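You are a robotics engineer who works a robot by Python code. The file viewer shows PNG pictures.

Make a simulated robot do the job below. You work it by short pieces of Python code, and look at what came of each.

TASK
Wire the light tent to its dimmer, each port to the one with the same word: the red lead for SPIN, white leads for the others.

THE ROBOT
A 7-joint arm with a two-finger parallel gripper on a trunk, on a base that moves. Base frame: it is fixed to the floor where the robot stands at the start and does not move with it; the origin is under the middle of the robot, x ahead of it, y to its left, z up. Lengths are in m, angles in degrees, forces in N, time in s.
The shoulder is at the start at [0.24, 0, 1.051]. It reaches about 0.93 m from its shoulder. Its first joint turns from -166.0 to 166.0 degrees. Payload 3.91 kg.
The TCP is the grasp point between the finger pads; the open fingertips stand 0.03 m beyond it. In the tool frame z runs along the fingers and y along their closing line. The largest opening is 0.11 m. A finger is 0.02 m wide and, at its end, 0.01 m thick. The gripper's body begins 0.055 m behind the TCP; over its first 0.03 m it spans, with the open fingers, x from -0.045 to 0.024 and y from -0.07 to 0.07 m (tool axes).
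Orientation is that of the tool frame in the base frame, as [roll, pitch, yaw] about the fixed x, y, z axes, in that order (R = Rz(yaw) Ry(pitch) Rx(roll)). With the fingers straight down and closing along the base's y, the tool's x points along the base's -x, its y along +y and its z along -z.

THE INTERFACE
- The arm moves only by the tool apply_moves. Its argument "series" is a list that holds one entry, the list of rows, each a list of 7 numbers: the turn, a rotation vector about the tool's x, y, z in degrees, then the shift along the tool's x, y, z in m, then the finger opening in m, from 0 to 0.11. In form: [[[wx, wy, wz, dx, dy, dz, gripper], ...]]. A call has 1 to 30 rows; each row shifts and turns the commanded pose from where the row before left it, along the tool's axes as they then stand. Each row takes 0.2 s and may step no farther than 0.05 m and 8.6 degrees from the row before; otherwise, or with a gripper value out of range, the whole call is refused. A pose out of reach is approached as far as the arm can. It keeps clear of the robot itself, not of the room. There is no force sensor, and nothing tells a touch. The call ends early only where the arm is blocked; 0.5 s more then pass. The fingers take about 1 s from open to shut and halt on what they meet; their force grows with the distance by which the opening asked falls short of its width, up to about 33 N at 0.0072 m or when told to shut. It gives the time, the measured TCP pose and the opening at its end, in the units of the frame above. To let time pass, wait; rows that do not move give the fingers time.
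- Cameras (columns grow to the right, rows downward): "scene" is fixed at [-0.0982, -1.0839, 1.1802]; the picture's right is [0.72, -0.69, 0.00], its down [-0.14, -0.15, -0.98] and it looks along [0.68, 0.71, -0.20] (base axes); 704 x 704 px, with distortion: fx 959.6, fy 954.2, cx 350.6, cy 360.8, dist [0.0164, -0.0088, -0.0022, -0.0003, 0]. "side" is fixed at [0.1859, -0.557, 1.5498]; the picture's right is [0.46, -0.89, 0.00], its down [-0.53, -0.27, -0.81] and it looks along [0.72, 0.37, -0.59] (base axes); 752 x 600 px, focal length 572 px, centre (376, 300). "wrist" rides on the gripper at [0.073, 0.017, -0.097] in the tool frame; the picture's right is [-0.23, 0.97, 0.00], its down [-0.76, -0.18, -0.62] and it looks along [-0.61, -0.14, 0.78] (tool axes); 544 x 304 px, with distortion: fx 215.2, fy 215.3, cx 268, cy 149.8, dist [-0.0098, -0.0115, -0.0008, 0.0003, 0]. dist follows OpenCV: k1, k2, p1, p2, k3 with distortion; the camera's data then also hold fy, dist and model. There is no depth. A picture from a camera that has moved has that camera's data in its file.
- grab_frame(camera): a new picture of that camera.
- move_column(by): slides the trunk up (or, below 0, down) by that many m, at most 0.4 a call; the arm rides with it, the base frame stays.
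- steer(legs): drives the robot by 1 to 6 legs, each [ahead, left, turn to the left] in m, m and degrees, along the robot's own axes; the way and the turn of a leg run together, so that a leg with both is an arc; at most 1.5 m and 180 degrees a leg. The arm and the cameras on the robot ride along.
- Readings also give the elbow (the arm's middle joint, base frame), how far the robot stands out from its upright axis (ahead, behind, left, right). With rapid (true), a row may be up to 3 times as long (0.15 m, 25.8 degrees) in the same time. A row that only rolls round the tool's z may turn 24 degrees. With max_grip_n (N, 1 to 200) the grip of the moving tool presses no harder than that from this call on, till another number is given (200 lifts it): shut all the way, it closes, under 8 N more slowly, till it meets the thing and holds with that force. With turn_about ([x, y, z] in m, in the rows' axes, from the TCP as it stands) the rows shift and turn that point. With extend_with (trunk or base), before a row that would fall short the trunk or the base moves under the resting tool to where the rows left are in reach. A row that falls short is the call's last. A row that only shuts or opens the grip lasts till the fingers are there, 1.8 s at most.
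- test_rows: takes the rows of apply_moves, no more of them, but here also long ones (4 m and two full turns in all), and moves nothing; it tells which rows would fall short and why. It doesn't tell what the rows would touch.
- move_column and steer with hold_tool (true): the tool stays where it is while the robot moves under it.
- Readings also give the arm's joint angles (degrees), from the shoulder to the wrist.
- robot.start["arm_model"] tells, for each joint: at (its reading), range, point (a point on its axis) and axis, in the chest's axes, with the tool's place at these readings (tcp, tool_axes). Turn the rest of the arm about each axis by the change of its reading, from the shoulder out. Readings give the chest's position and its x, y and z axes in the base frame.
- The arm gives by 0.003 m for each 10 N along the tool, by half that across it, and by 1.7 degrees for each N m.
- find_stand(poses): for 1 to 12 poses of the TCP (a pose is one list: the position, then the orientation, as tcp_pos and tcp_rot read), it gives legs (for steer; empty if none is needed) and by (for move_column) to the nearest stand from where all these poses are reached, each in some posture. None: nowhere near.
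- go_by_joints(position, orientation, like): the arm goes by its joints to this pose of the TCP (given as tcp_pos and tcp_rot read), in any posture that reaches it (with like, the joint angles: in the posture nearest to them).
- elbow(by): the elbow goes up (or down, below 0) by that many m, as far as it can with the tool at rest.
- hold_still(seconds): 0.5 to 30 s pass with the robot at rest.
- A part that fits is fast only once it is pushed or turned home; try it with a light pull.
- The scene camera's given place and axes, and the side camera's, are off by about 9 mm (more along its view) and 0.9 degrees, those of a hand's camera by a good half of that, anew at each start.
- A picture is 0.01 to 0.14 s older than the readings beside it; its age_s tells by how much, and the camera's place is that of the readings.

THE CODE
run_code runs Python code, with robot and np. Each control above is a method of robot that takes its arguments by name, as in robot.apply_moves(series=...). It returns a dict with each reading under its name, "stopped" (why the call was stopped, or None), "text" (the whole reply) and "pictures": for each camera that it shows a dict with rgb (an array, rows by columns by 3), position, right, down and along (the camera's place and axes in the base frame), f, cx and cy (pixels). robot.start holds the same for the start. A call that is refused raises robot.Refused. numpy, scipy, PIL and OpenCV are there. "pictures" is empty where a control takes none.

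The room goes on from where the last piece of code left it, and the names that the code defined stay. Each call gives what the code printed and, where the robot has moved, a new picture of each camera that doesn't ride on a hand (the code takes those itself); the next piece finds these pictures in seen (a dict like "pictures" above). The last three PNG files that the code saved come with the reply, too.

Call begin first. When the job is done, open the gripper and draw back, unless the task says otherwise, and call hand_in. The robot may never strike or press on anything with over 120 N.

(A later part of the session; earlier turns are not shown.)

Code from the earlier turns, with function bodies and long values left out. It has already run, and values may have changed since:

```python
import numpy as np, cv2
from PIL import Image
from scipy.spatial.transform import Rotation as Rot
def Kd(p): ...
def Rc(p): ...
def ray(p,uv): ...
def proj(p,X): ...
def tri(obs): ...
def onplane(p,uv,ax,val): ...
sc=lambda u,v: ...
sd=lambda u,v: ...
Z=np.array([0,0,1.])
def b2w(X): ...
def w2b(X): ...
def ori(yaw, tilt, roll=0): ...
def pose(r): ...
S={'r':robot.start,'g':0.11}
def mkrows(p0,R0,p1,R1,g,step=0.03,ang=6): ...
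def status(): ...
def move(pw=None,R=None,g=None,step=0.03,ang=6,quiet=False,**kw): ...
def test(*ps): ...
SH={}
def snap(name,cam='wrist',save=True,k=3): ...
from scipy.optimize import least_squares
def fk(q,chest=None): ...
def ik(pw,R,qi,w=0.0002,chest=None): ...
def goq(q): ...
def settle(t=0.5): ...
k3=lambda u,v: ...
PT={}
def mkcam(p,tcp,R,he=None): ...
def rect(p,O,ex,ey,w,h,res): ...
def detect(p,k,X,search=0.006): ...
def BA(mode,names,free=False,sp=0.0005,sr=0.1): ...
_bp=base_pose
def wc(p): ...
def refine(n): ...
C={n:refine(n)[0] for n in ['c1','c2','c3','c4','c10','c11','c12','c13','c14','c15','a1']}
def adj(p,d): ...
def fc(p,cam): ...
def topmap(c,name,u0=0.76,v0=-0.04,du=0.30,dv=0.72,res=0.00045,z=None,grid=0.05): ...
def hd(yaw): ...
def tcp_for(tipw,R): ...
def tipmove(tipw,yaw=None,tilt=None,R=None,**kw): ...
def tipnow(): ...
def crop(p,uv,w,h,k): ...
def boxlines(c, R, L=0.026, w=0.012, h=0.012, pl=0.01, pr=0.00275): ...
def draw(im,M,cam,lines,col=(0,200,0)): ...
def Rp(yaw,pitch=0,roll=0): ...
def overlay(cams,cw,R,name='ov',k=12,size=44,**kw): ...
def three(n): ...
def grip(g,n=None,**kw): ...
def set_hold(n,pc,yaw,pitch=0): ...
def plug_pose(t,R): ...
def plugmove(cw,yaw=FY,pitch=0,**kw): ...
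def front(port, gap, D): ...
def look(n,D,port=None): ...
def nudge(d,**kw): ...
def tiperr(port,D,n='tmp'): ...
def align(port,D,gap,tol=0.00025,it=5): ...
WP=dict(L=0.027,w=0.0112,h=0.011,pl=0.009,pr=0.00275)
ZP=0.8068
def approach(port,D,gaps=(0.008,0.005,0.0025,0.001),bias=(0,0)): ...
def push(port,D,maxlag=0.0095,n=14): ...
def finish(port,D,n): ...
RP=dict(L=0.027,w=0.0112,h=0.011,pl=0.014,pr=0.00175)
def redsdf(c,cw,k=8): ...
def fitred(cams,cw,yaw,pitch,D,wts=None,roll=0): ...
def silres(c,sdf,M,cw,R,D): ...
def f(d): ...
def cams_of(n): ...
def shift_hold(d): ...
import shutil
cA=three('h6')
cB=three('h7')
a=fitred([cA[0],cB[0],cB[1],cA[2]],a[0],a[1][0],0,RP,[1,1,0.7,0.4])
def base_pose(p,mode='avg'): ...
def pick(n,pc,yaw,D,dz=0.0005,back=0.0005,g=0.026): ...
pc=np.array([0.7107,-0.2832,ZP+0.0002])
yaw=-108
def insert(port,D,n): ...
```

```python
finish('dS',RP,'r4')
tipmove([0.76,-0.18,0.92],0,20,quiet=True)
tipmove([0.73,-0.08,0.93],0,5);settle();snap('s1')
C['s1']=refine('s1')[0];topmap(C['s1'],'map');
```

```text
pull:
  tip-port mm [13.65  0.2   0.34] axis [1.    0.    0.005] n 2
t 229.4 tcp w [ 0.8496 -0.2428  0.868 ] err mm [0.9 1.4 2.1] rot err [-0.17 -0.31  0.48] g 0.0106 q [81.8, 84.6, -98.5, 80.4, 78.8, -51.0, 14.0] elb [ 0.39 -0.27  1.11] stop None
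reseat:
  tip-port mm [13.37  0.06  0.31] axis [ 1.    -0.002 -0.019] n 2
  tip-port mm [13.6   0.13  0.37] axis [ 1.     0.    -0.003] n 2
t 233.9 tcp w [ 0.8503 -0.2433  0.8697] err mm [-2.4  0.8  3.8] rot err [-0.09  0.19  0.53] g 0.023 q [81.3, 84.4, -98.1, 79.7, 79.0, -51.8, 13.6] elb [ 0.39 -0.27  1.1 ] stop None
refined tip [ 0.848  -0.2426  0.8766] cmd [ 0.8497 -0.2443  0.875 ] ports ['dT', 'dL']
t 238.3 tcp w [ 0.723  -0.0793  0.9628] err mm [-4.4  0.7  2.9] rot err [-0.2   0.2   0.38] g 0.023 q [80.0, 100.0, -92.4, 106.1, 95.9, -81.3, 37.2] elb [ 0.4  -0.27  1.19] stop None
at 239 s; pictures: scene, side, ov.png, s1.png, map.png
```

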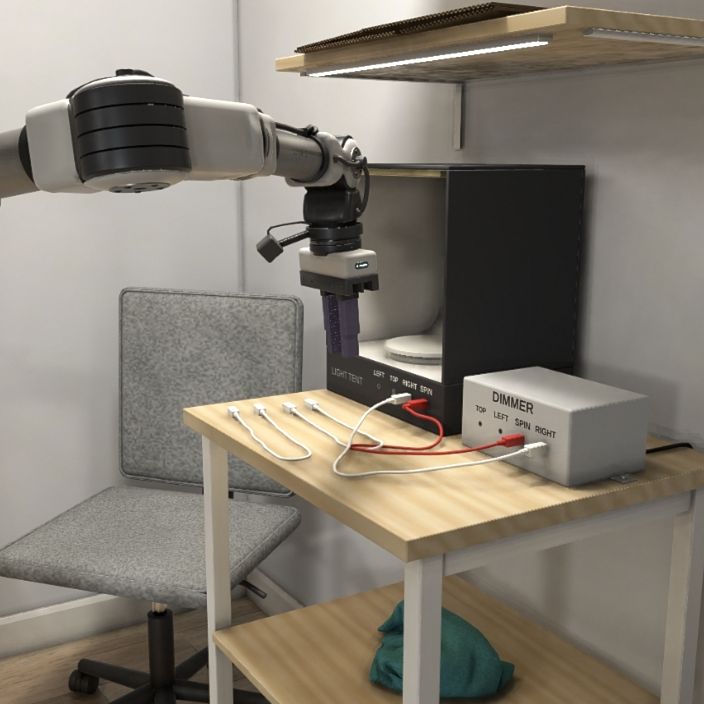

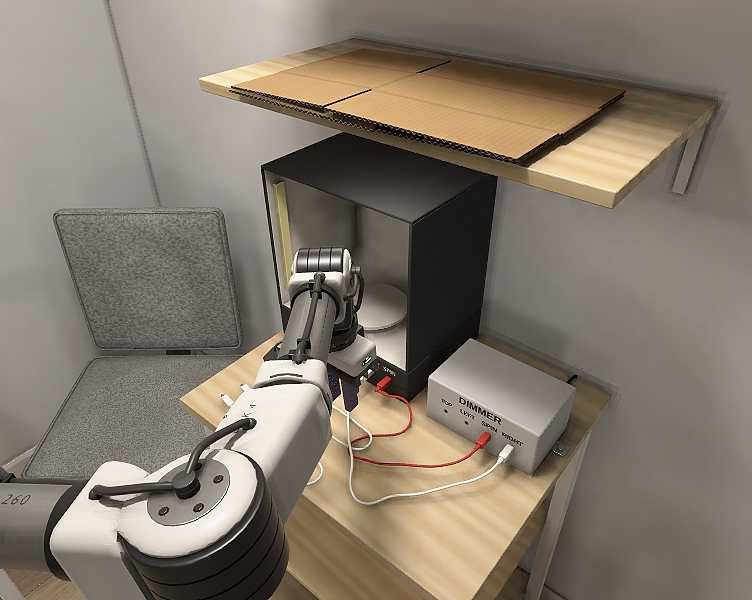

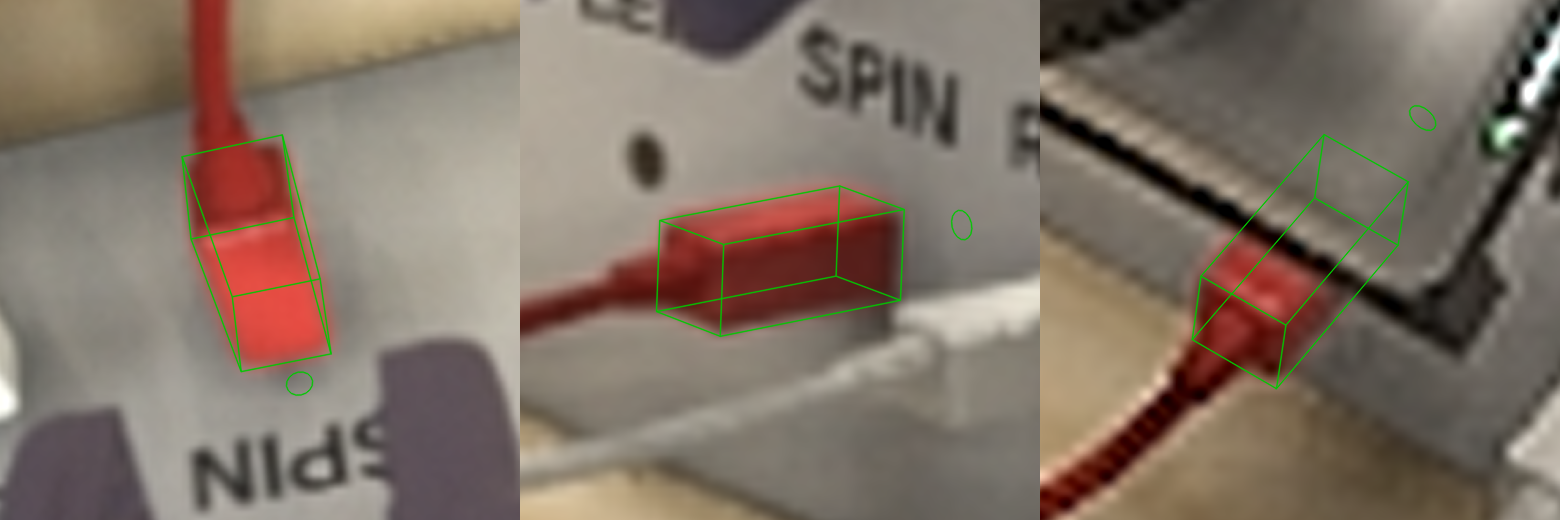

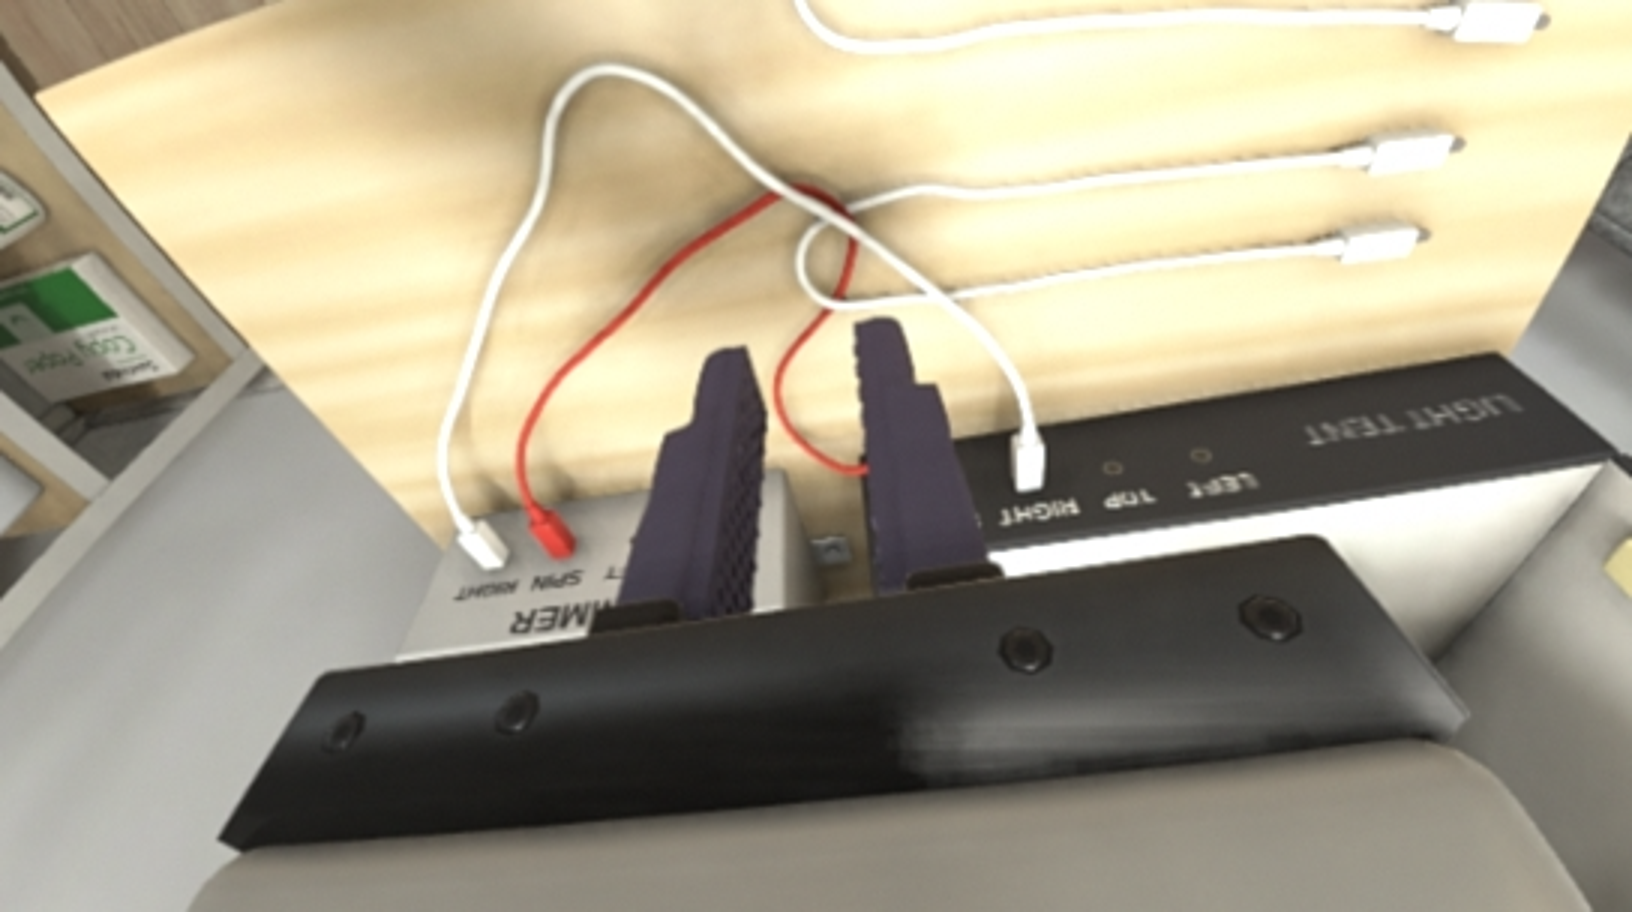

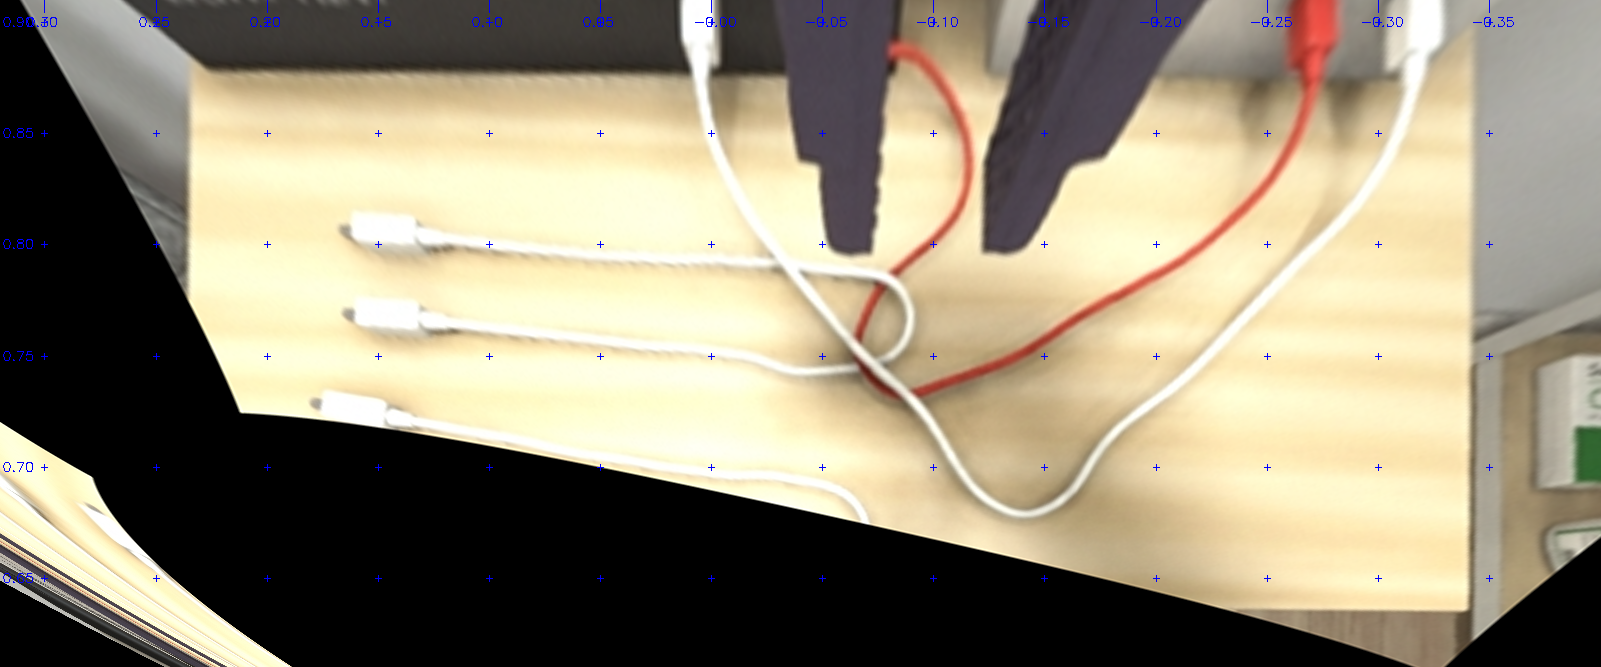

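```python
EV=w2b([0.0084,1,0]);EV/=np.linalg.norm(EV)
def facept(v,z): return PT['tL']+EV*(v-b2w(PT['tL'])[1])+Z*(z-PT['tL'][2])
RES=0.0003
TPL={}
def addtpl(view,v,z):
    c=C[view] if view in C else refine(view)[0];X=facept(v,z)
    g=rect(c,X,-EV,-Z,0.015,0.0126,RES)[0].astype(np.float32).mean(2)
    TPL['%s_%.3f_%.3f'%(view,v,z)]=(X,g)
for v in (0.083,0.069,0.041,0.030,0.005,-0.011): addtpl('c12',v,0.8585)
for v in (-0.037,-0.050): addtpl('c11',v,0.8585)
for v in (0.205,0.19,0.175,0.16,0.145): addtpl('c11',v,0.838)
for v in (-0.196,-0.21,-0.237,-0.25,-0.275,-0.29): addtpl('c13',v,0.8585)
for v in (-0.158,-0.169): addtpl('c12',v,0.8585)
for v in (-0.205,-0.22,-0.235,-0.25): addtpl('c13',v,0.877)
Image.fromarray(np.vstack([np.hstack([g for X,g in list(TPL.values())[i:i+13]]+[np.zeros_like(g0:=list(TPL.values())[0][1])]*(13-len(list(TPL.values())[i:i+13]))) for i in (0,13)]).astype(np.uint8)).resize((1326,172)).save('tpl.png')
FREE=['tL','tT','dT','dL']
def match(c,X,T,search=0.0036):
    if ((X-c['position'])@c['along'])<0.05: return None
    im,uv,xs,ys=rect(c,X,-EV,-Z,0.015+2*search,0.0126+2*search,RES)
    if uv[...,0].min()<0 or uv[...,1].min()<0 or uv[...,0].max()>543 or uv[...,1].max()>303: return None
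    M=cv2.matchTemplate(im.astype(np.float32).mean(2),T,cv2.TM_CCOEFF_NORMED)
    j,i=np.unravel_index(M.argmax(),M.shape)
    if j in(0,M.shape[0]-1) or i in (0,M.shape[1]-1) or M.max()<0.88: return None
    di=0.5*(M[j,i-1]-M[j,i+1])/(M[j,i-1]-2*M[j,i]+M[j,i+1]);dj=0.5*(M[j-1,i]-M[j+1,i])/(M[j-1,i]-2*M[j,i]+M[j+1,i])
    return proj(c,X-EV*((i+di)*RES+xs[0]+0.0075)-Z*((j+dj)*RES+ys[0]+0.0063))[0]
refine_old=refine
def refine(n,ports=None):
    p=SH[n];t0,R0=base_pose(p);c=mkcam(p,t0,R0);ob={};XX={}
    for k in (FREE if ports is None else ports):
        d=detect(c,k,PT[k],0.004)
        if d and d[1]>(0.85 if k[0]=='d' else 0.68): ob[k]=d[0];XX[k]=(PT[k],0.1)
    for k,(X,T) in TPL.items():
        d=match(c,X,T)
        if d is not None: ob[k]=d;XX[k]=(X,0.18)
    if not ob: return c,t0,R0,ob
    X=np.array([XX[k][0] for k in ob]);sg=np.array([XX[k][1] for k in ob])[:,None];uv=np.array(list(ob.values()))
    def f(d):
        c=mkcam(p,t0+d[:3],R0@Rot.from_rotvec(d[3:]).as_matrix())
        return np.r_[((proj(c,X)-uv)/sg).ravel(),d[:3]/0.0006,np.degrees(d[3:])/0.06]
    s=least_squares(f,np.zeros(6),x_scale=0.001,loss='soft_l1')
    t,R=t0+s.x[:3],R0@Rot.from_rotvec(s.x[3:]).as_matrix()
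    return mkcam(p,t,R),t,R,{k[:9]:0 for k in ob}
for n in ['i2','i4','i6','i9','i10']:
    o=refine_old(n);r=refine(n,ports=[]);print(n,len(r[3]),b2w(r[1]+r[2]@[0,0,.03]-o[1]-o[2]@[0,0,.03])*1000)
S['p']=S['p']+w2b([-0.0015,0.0007,0.002])
tipmove([0.75,0.04,0.90],50,20,quiet=True)
tipmove([0.78,0.11,0.87],85,25,g=0.026,quiet=True);settle();cA=three('h8')
tipmove([0.80,0.128,0.838],85,30);settle();cB=three('h9')
overlay([cA[0],cB[0],cA[1],cA[2],cB[1],cB[2]],[0.8052,0.1455,ZP],Rp(84),name='ova',**WP)
```

```text
i2 15 [-0.2156 -0.1739  0.1242]
i4 15 [-0.2405 -0.1835  0.0908]
i6 8 [-0.468  -0.0095  0.1587]
i9 16 [-0.13   -0.1263  0.0473]
i10 6 [-0.3799 -0.0111  0.2583]
refined tip [0.776  0.1096 0.8698] cmd [0.78 0.11 0.87] ports ['tL', 'tT', 'c12_0.083', 'c12_0.069', 'c12_0.041', 'c11_0.175', 'c11_0.160', 'c11_0.145']
t 243.9 tcp w [0.796  0.113  0.8654] err mm [-2.7 -0.1  1.4] rot err [-0.09  0.09  0.55] g 0.0259 q [60.9, 77.7, -90.7, 89.2, 100.2, -68.9, -49.8] elb [ 0.49 -0.19  1.06] stop None
refined tip [0.7959 0.1261 0.8394] cmd [0.8   0.128 0.838] ports ['tL', 'c12_0.083', 'c12_0.069', 'c11_0.175', 'c11_0.160', 'c11_0.145']
at 244 s; pictures: scene, side, tpl.png, ova.png
```

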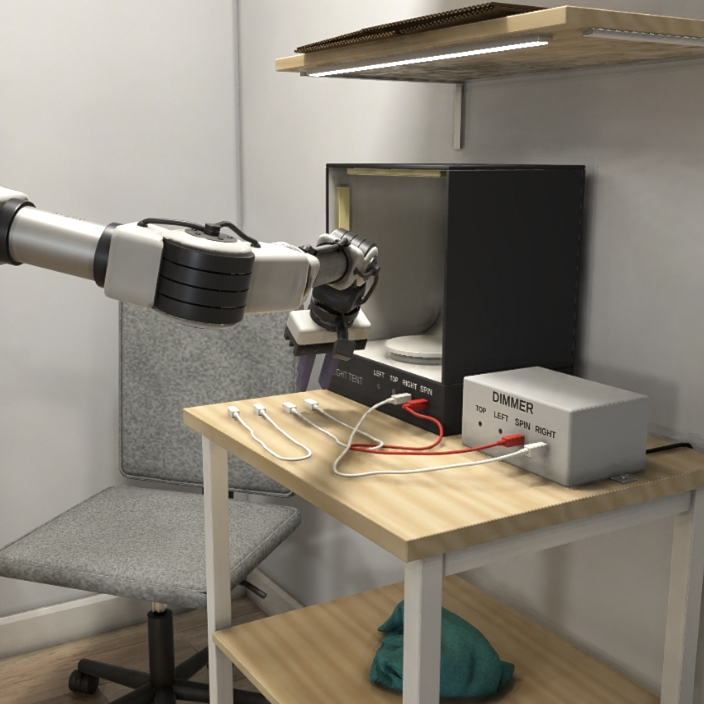

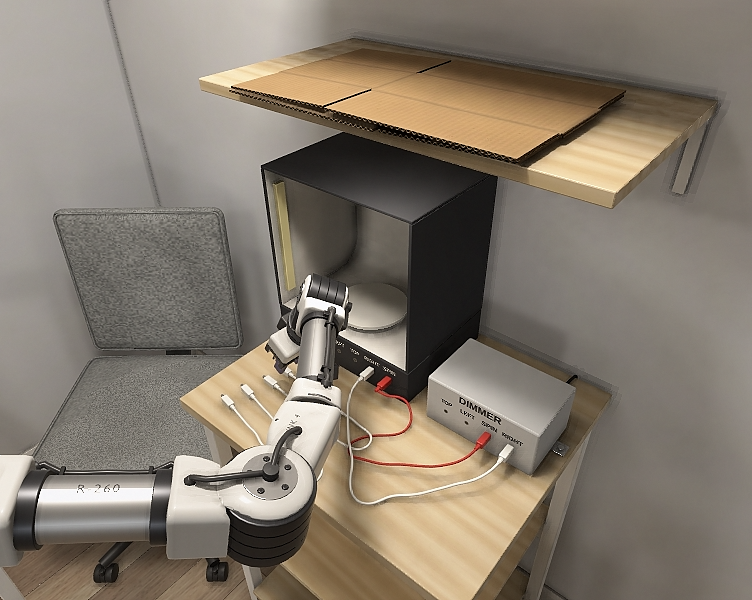

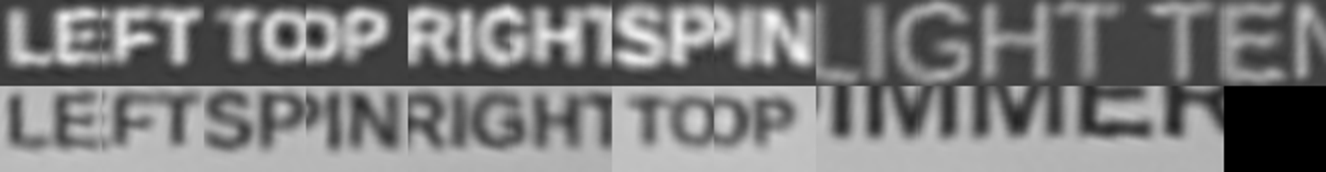

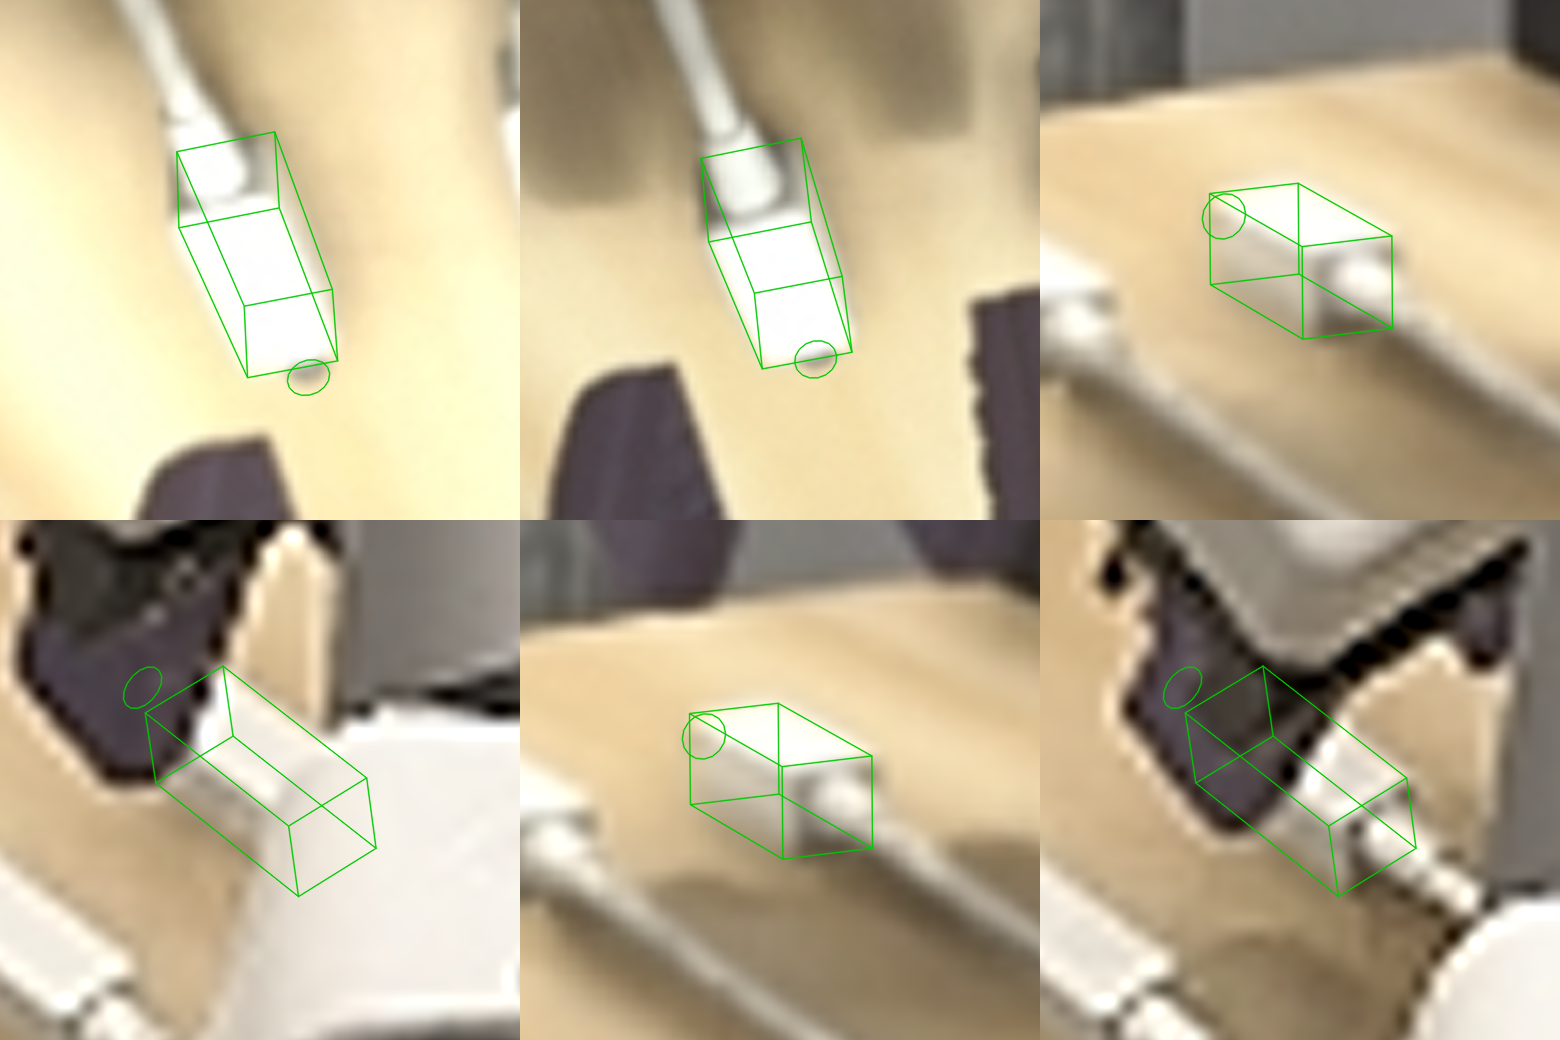

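```python
pc=np.array([0.8053,0.1452,ZP]);yaw=85
pick('g6',pc,yaw,WP)
plugmove([0.80,0.145,0.825],85,0,step=0.008,quiet=True)
plugmove([0.795,0.125,0.845],55,0,step=0.01,quiet=True)
plugmove([0.815,0.07,0.848],10,0,step=0.01,quiet=True)
plugmove(front('tT',0.016,WP),step=0.01);settle()
cs=look('m3',WP,'tT');snap('w')
```

```text
offset [-3.6071 -1.4968  1.0016] ['tL', 'c12_0.083', 'c12_0.069', 'c11_0.190', 'c11_0.175', 'c11_0.160', 'c11_0.145']
offset [-3.2693 -1.8342  0.6988] ['tL', 'c12_0.083', 'c11_0.175', 'c11_0.160', 'c11_0.145']
t 250.0 tcp w [0.8041 0.1304 0.8334] err mm [-3.2 -1.1  0.9] rot err [-0.2   0.02  0.5 ] g 0.0109 q [57.8, 74.9, -91.9, 86.0, 97.7, -66.9, -50.3] elb [ 0.5  -0.18  1.04] stop None
refined tip [0.8046 0.1448 0.8078] cmd [0.8086 0.1464 0.8065] ports ['tL', 'c12_0.083', 'c11_0.190', 'c11_0.175', 'c11_0.160', 'c11_0.145']
plug centre in tool [ 0.0001 -0.0006  0.0311]
t 255.8 tcp w [0.8254 0.0356 0.8684] err mm [-2.5 -0.8  1. ] rot err [-0.09  0.27  0.43] g 0.0109 q [66.2, 80.8, -95.5, 104.6, 55.4, -69.1, 55.9] elb [ 0.47 -0.22  1.07] stop None
refined tip [0.84   0.0351 0.8417] cmd [0.8429 0.0363 0.8414] ports ['tL', 'dT', 'dL', 'c12_0.083', 'c12_0.069', 'c11_-0.03', 'c11_-0.05', 'c11_0.205', 'c11_0.190', 'c11_0.175', 'c11_0.160', 'c11_0.145', 'c13_-0.19', 'c13_-0.21', 'c13_-0.23', 'c13_-0.25', 'c12_-0.15', 'c12_-0.16', 'c13_-0.20', 'c13_-0.22']
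pin tip - port (mm) [-18.82  -0.82   0.35] axis [ 1.     -0.001  -0.0014]
at 256 s; pictures: scene, side, ov_grip.png, ov.png, w.png
```

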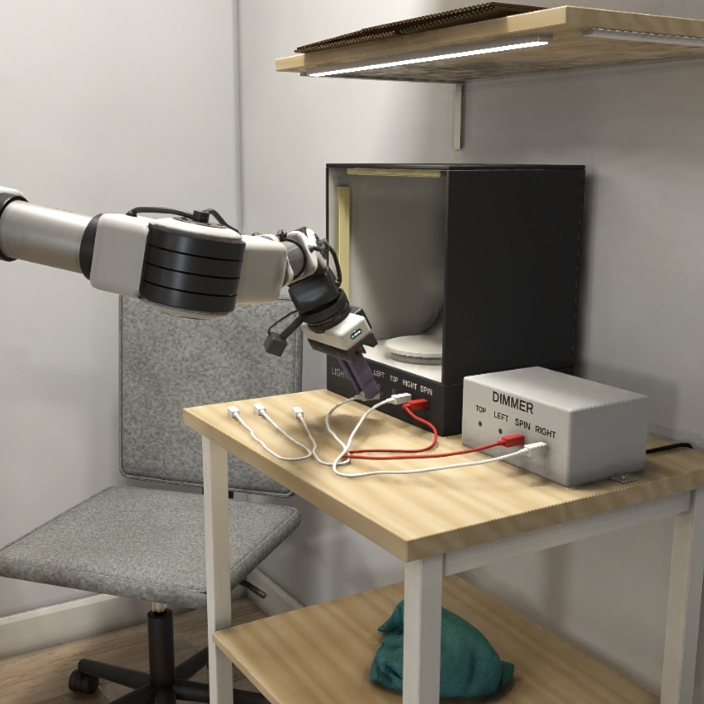

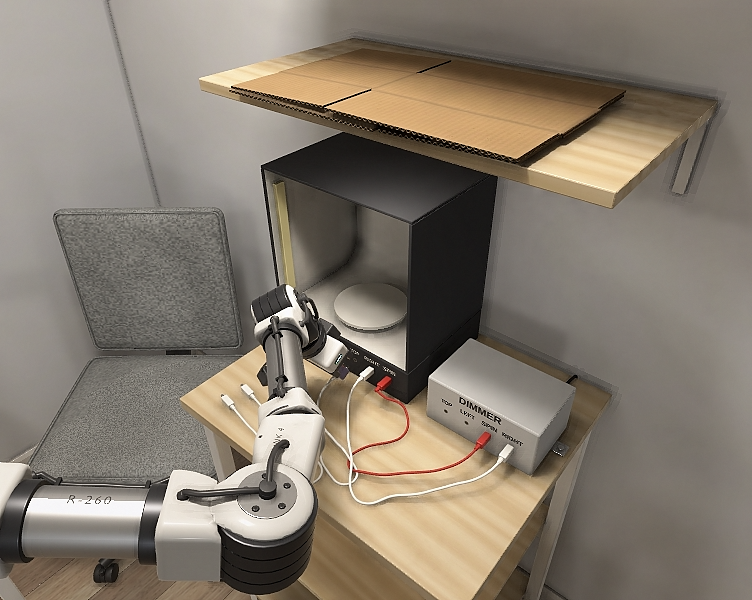

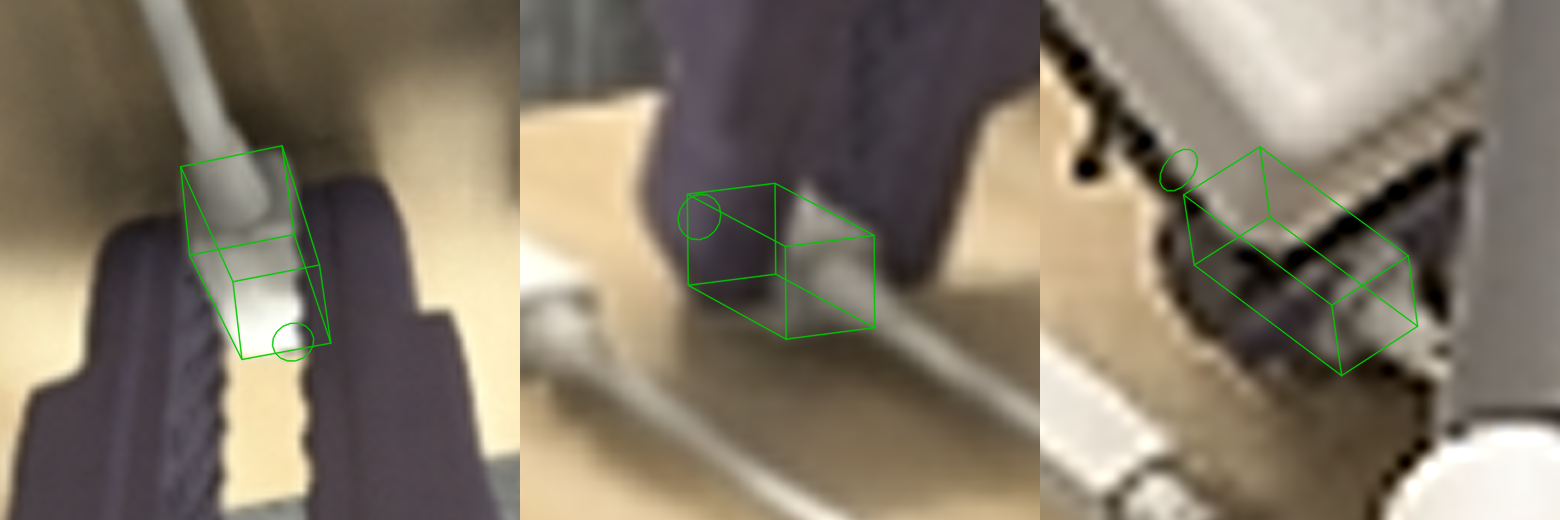

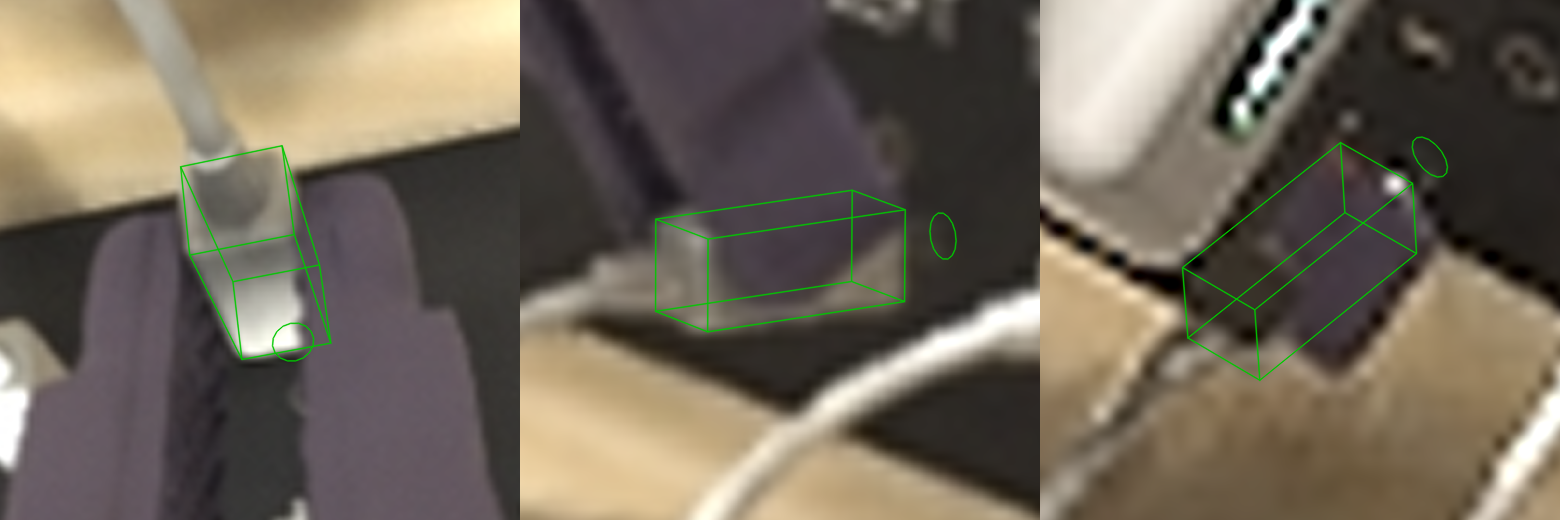

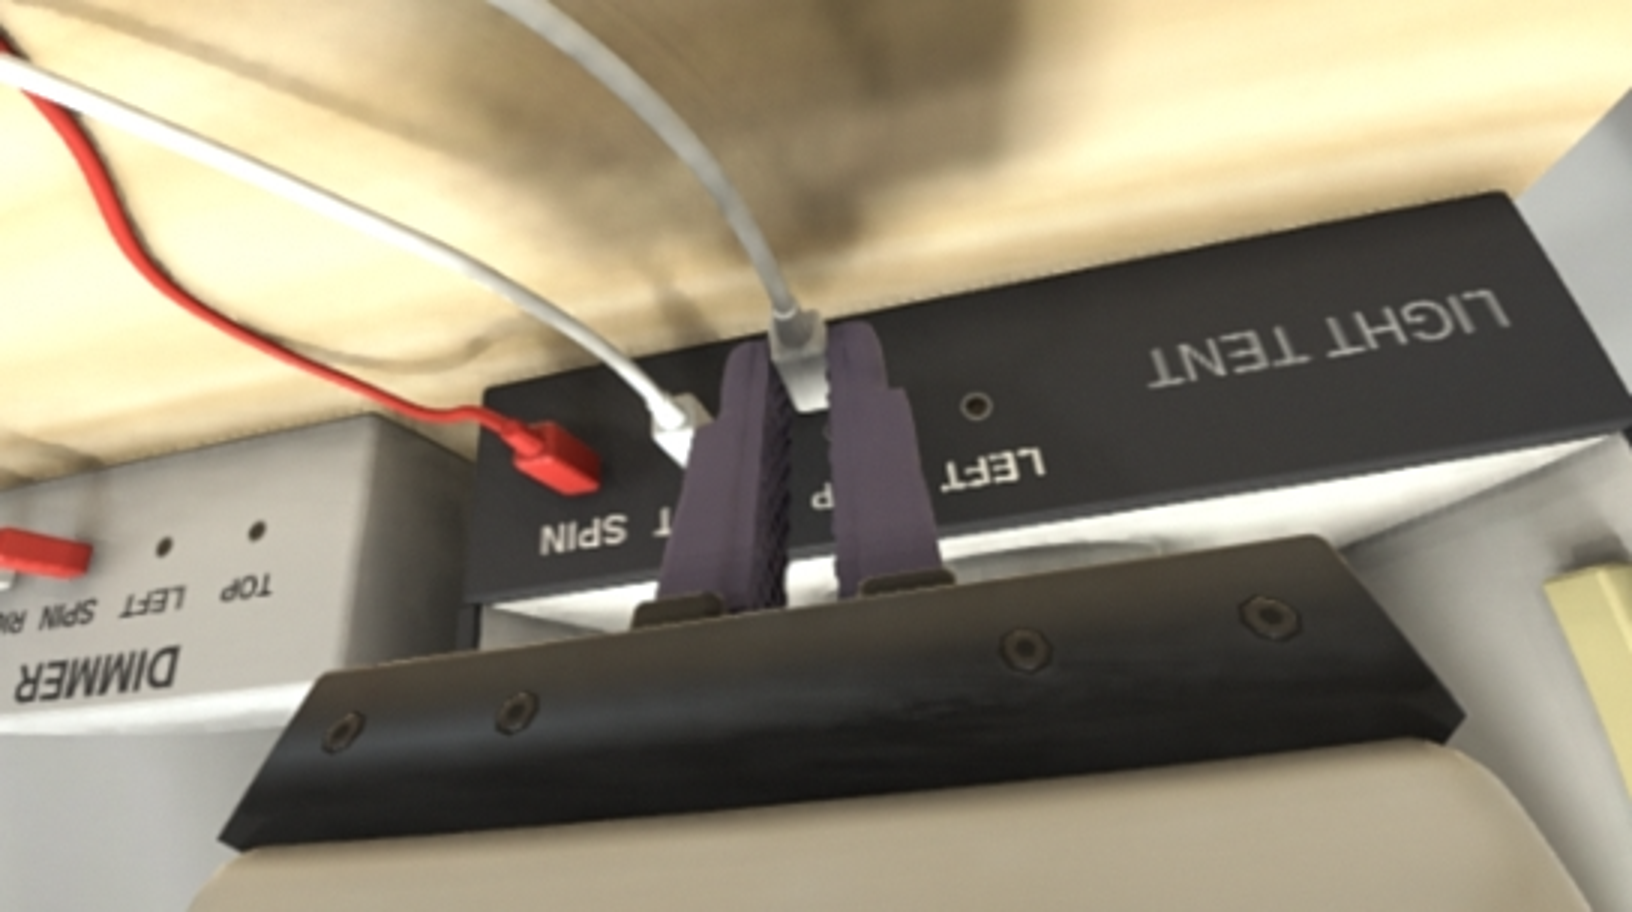

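```python
FREE=['tL','dT','dL']
e=insert('tT',WP,'i11')
```

```text
t 256.9 tcp w [0.8264 0.0357 0.867 ] err mm [-3.5 -0.6 -0.4] rot err [-0.17  0.07  0.48] g 0.0109 q [66.0, 80.8, -95.4, 104.1, 55.5, -69.0, 55.6] elb [ 0.47 -0.22  1.07] stop None
  tip-port mm [-16.61  -0.93   0.29] axis [ 1.    -0.001 -0.001] n 20
  tip-port mm [-10.02   0.81  -0.12] axis [ 1.    -0.001 -0.001] n 19
  tip-port mm [-6.55 -0.17  0.74] axis [ 1. -0. -0.] n 19
  tip-port mm [-3.02  0.37 -0.53] axis [ 1.    -0.    -0.001] n 19
  tip-port mm [-0.82  0.17  0.47] axis [1.    0.    0.001] n 19
  tip-port mm [-0.82  0.17  0.47] axis [1.    0.    0.001] n 19
  tip-port mm [ 1.1  -0.07  0.31] axis [ 1.     0.001 -0.005] n 18
  tip-port mm [ 3.12 -0.1   0.3 ] axis [ 1.     0.002 -0.005] n 19
  tip-port mm [ 4.44 -0.09  0.29] axis [ 1.     0.002 -0.009] n 18
  tip-port mm [ 6.88 -0.1   0.26] axis [ 1.     0.001 -0.007] n 18
  tip-port mm [ 9.13 -0.08  0.23] axis [ 1.     0.001 -0.011] n 17
  tip-port mm [ 9.13 -0.06  0.19] axis [ 1.    -0.    -0.017] n 17
  tip-port mm [ 9.17 -0.06  0.14] axis [ 1.    -0.003 -0.023] n 17
  tip-port mm [ 9.16 -0.06  0.1 ] axis [ 1.    -0.002 -0.03 ] n 17
depth 0.009160256376077768 lag 0.010021882562526174
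t 272.6 tcp w [0.8534 0.0369 0.8693] err mm [-12.5   0.7   2.2] rot err [-0.17  1.77  0.38] g 0.0109 q [62.0, 81.2, -94.2, 96.9, 58.8, -68.7, 52.0] elb [ 0.49 -0.2   1.07] stop None
refined tip [0.8681 0.0359 0.8422] cmd [0.8809 0.0361 0.8411] ports ['tL', 'dT', 'dL', 'c12_0.083', 'c12_0.069', 'c12_-0.01', 'c11_-0.03', 'c11_-0.05', 'c11_0.205', 'c11_0.190', 'c11_0.175', 'c11_0.160', 'c11_0.145', 'c13_-0.19', 'c13_-0.21', 'c12_-0.15', 'c12_-0.16']
pin tip - port (mm) [ 9.16 -0.06  0.11] axis [ 0.9995 -0.002  -0.03  ]
at 273 s; pictures: scene, side, ov.png, w.png
```

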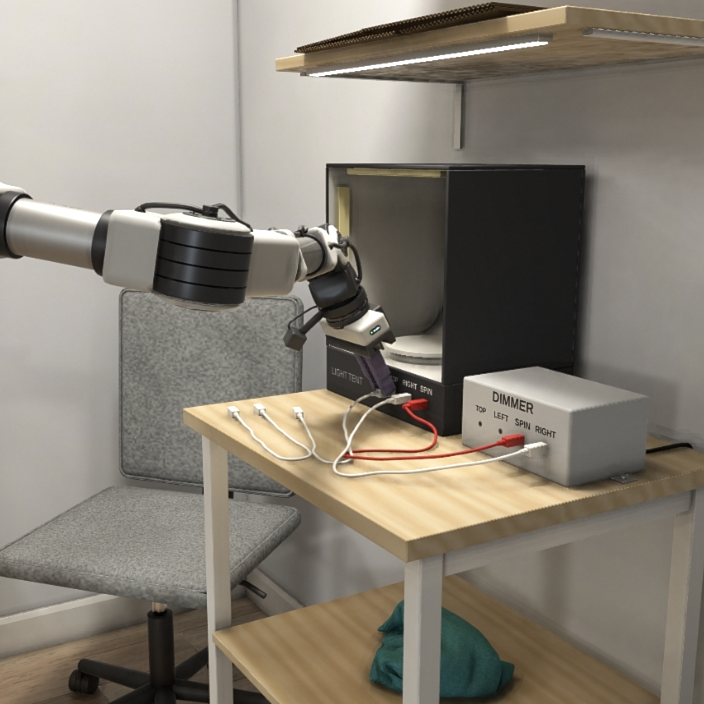

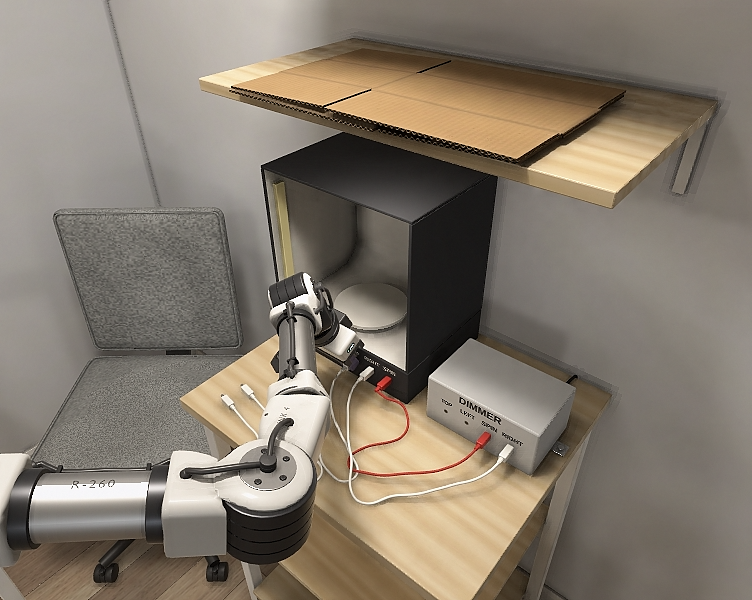

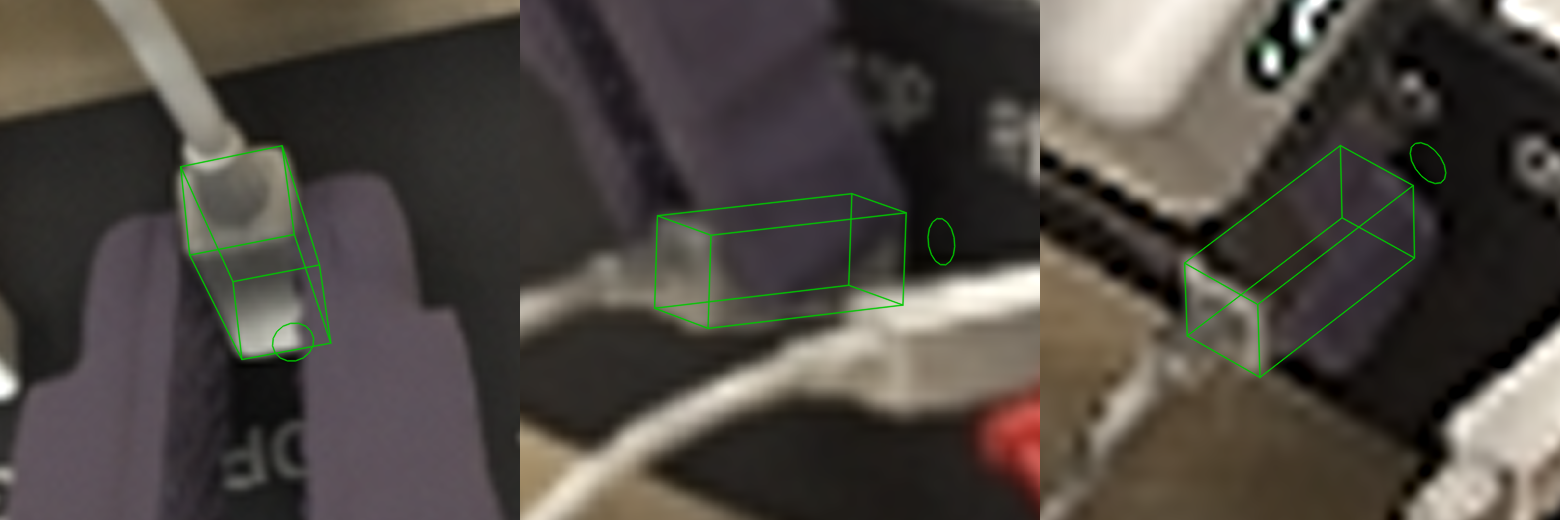

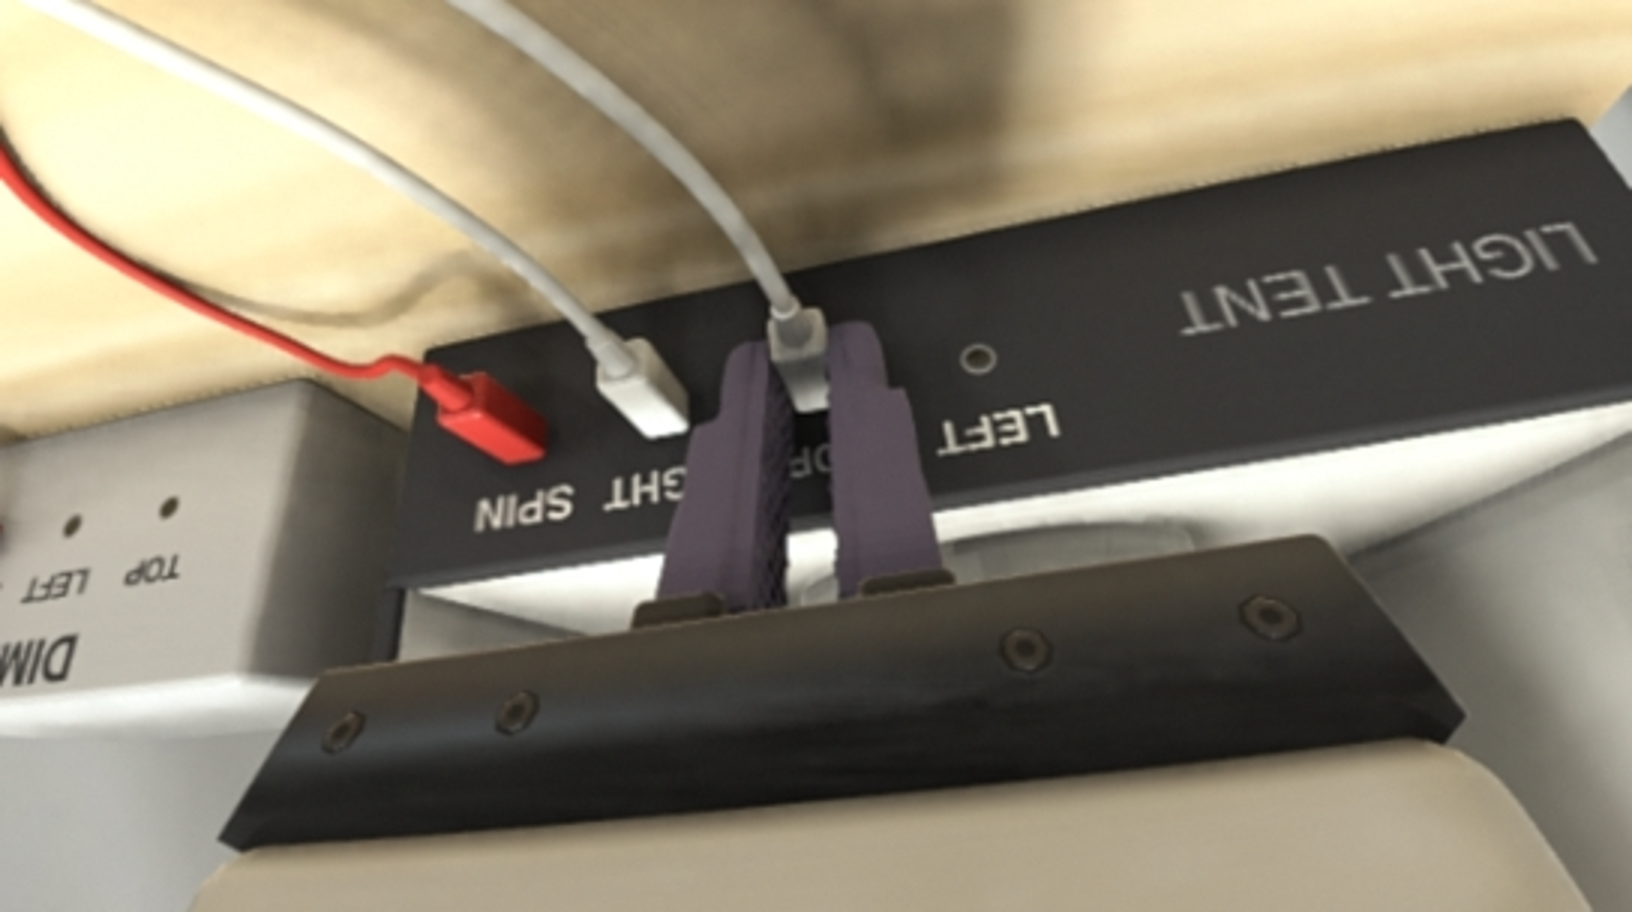

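```python
finish('tT',WP,'r5')
tipmove([0.76,0.0,0.92],0,20,quiet=True)
tipmove([0.69,-0.03,0.93],0,5);settle();snap('s2')
C['s2']=refine('s2')[0];topmap(C['s2'],'map');
```

```text
pull:
  tip-port mm [ 9.2  -0.08  0.27] axis [ 1.    -0.     0.003] n 13
t 274.5 tcp w [0.8546 0.0377 0.8678] err mm [0.7 1.3 0.7] rot err [-0.   -0.23  0.48] g 0.0109 q [63.2, 80.6, -94.4, 98.8, 56.3, -67.7, 53.3] elb [ 0.49 -0.21  1.07] stop None
reseat:
  tip-port mm [ 9.18 -0.07  0.14] axis [ 1.    -0.003 -0.025] n 17
  tip-port mm [ 9.18 -0.08  0.22] axis [ 1.    -0.001 -0.01 ] n 17
t 279.2 tcp w [0.8559 0.0363 0.8681] err mm [-2.  0.  1.] rot err [-0.   -0.13  0.38] g 0.0228 q [62.8, 80.9, -94.6, 98.0, 56.8, -67.3, 53.1] elb [ 0.49 -0.21  1.07] stop None
refined tip [0.8525 0.036  0.877 ] cmd [0.8548 0.0362 0.8761] ports ['tL', 'dT', 'dL', 'c12_0.083', 'c12_0.069', 'c12_0.041', 'c12_0.030', 'c12_-0.01', 'c11_-0.03', 'c11_-0.05', 'c11_0.205', 'c11_0.190', 'c11_0.175', 'c11_0.160', 'c11_0.145', 'c13_-0.19', 'c13_-0.21', 'c13_-0.23', 'c12_-0.15', 'c12_-0.16', 'c13_-0.20', 'c13_-0.22']
t 283.5 tcp w [ 0.6865 -0.0297  0.9613] err mm [-0.9  0.3  1.4] rot err [ 0.2  -0.2   0.42] g 0.0228 q [80.1, 89.8, -85.7, 116.3, 87.9, -90.2, 47.3] elb [ 0.4  -0.27  1.14] stop None
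at 284 s; pictures: scene, side, ov.png, s2.png, map.png
```

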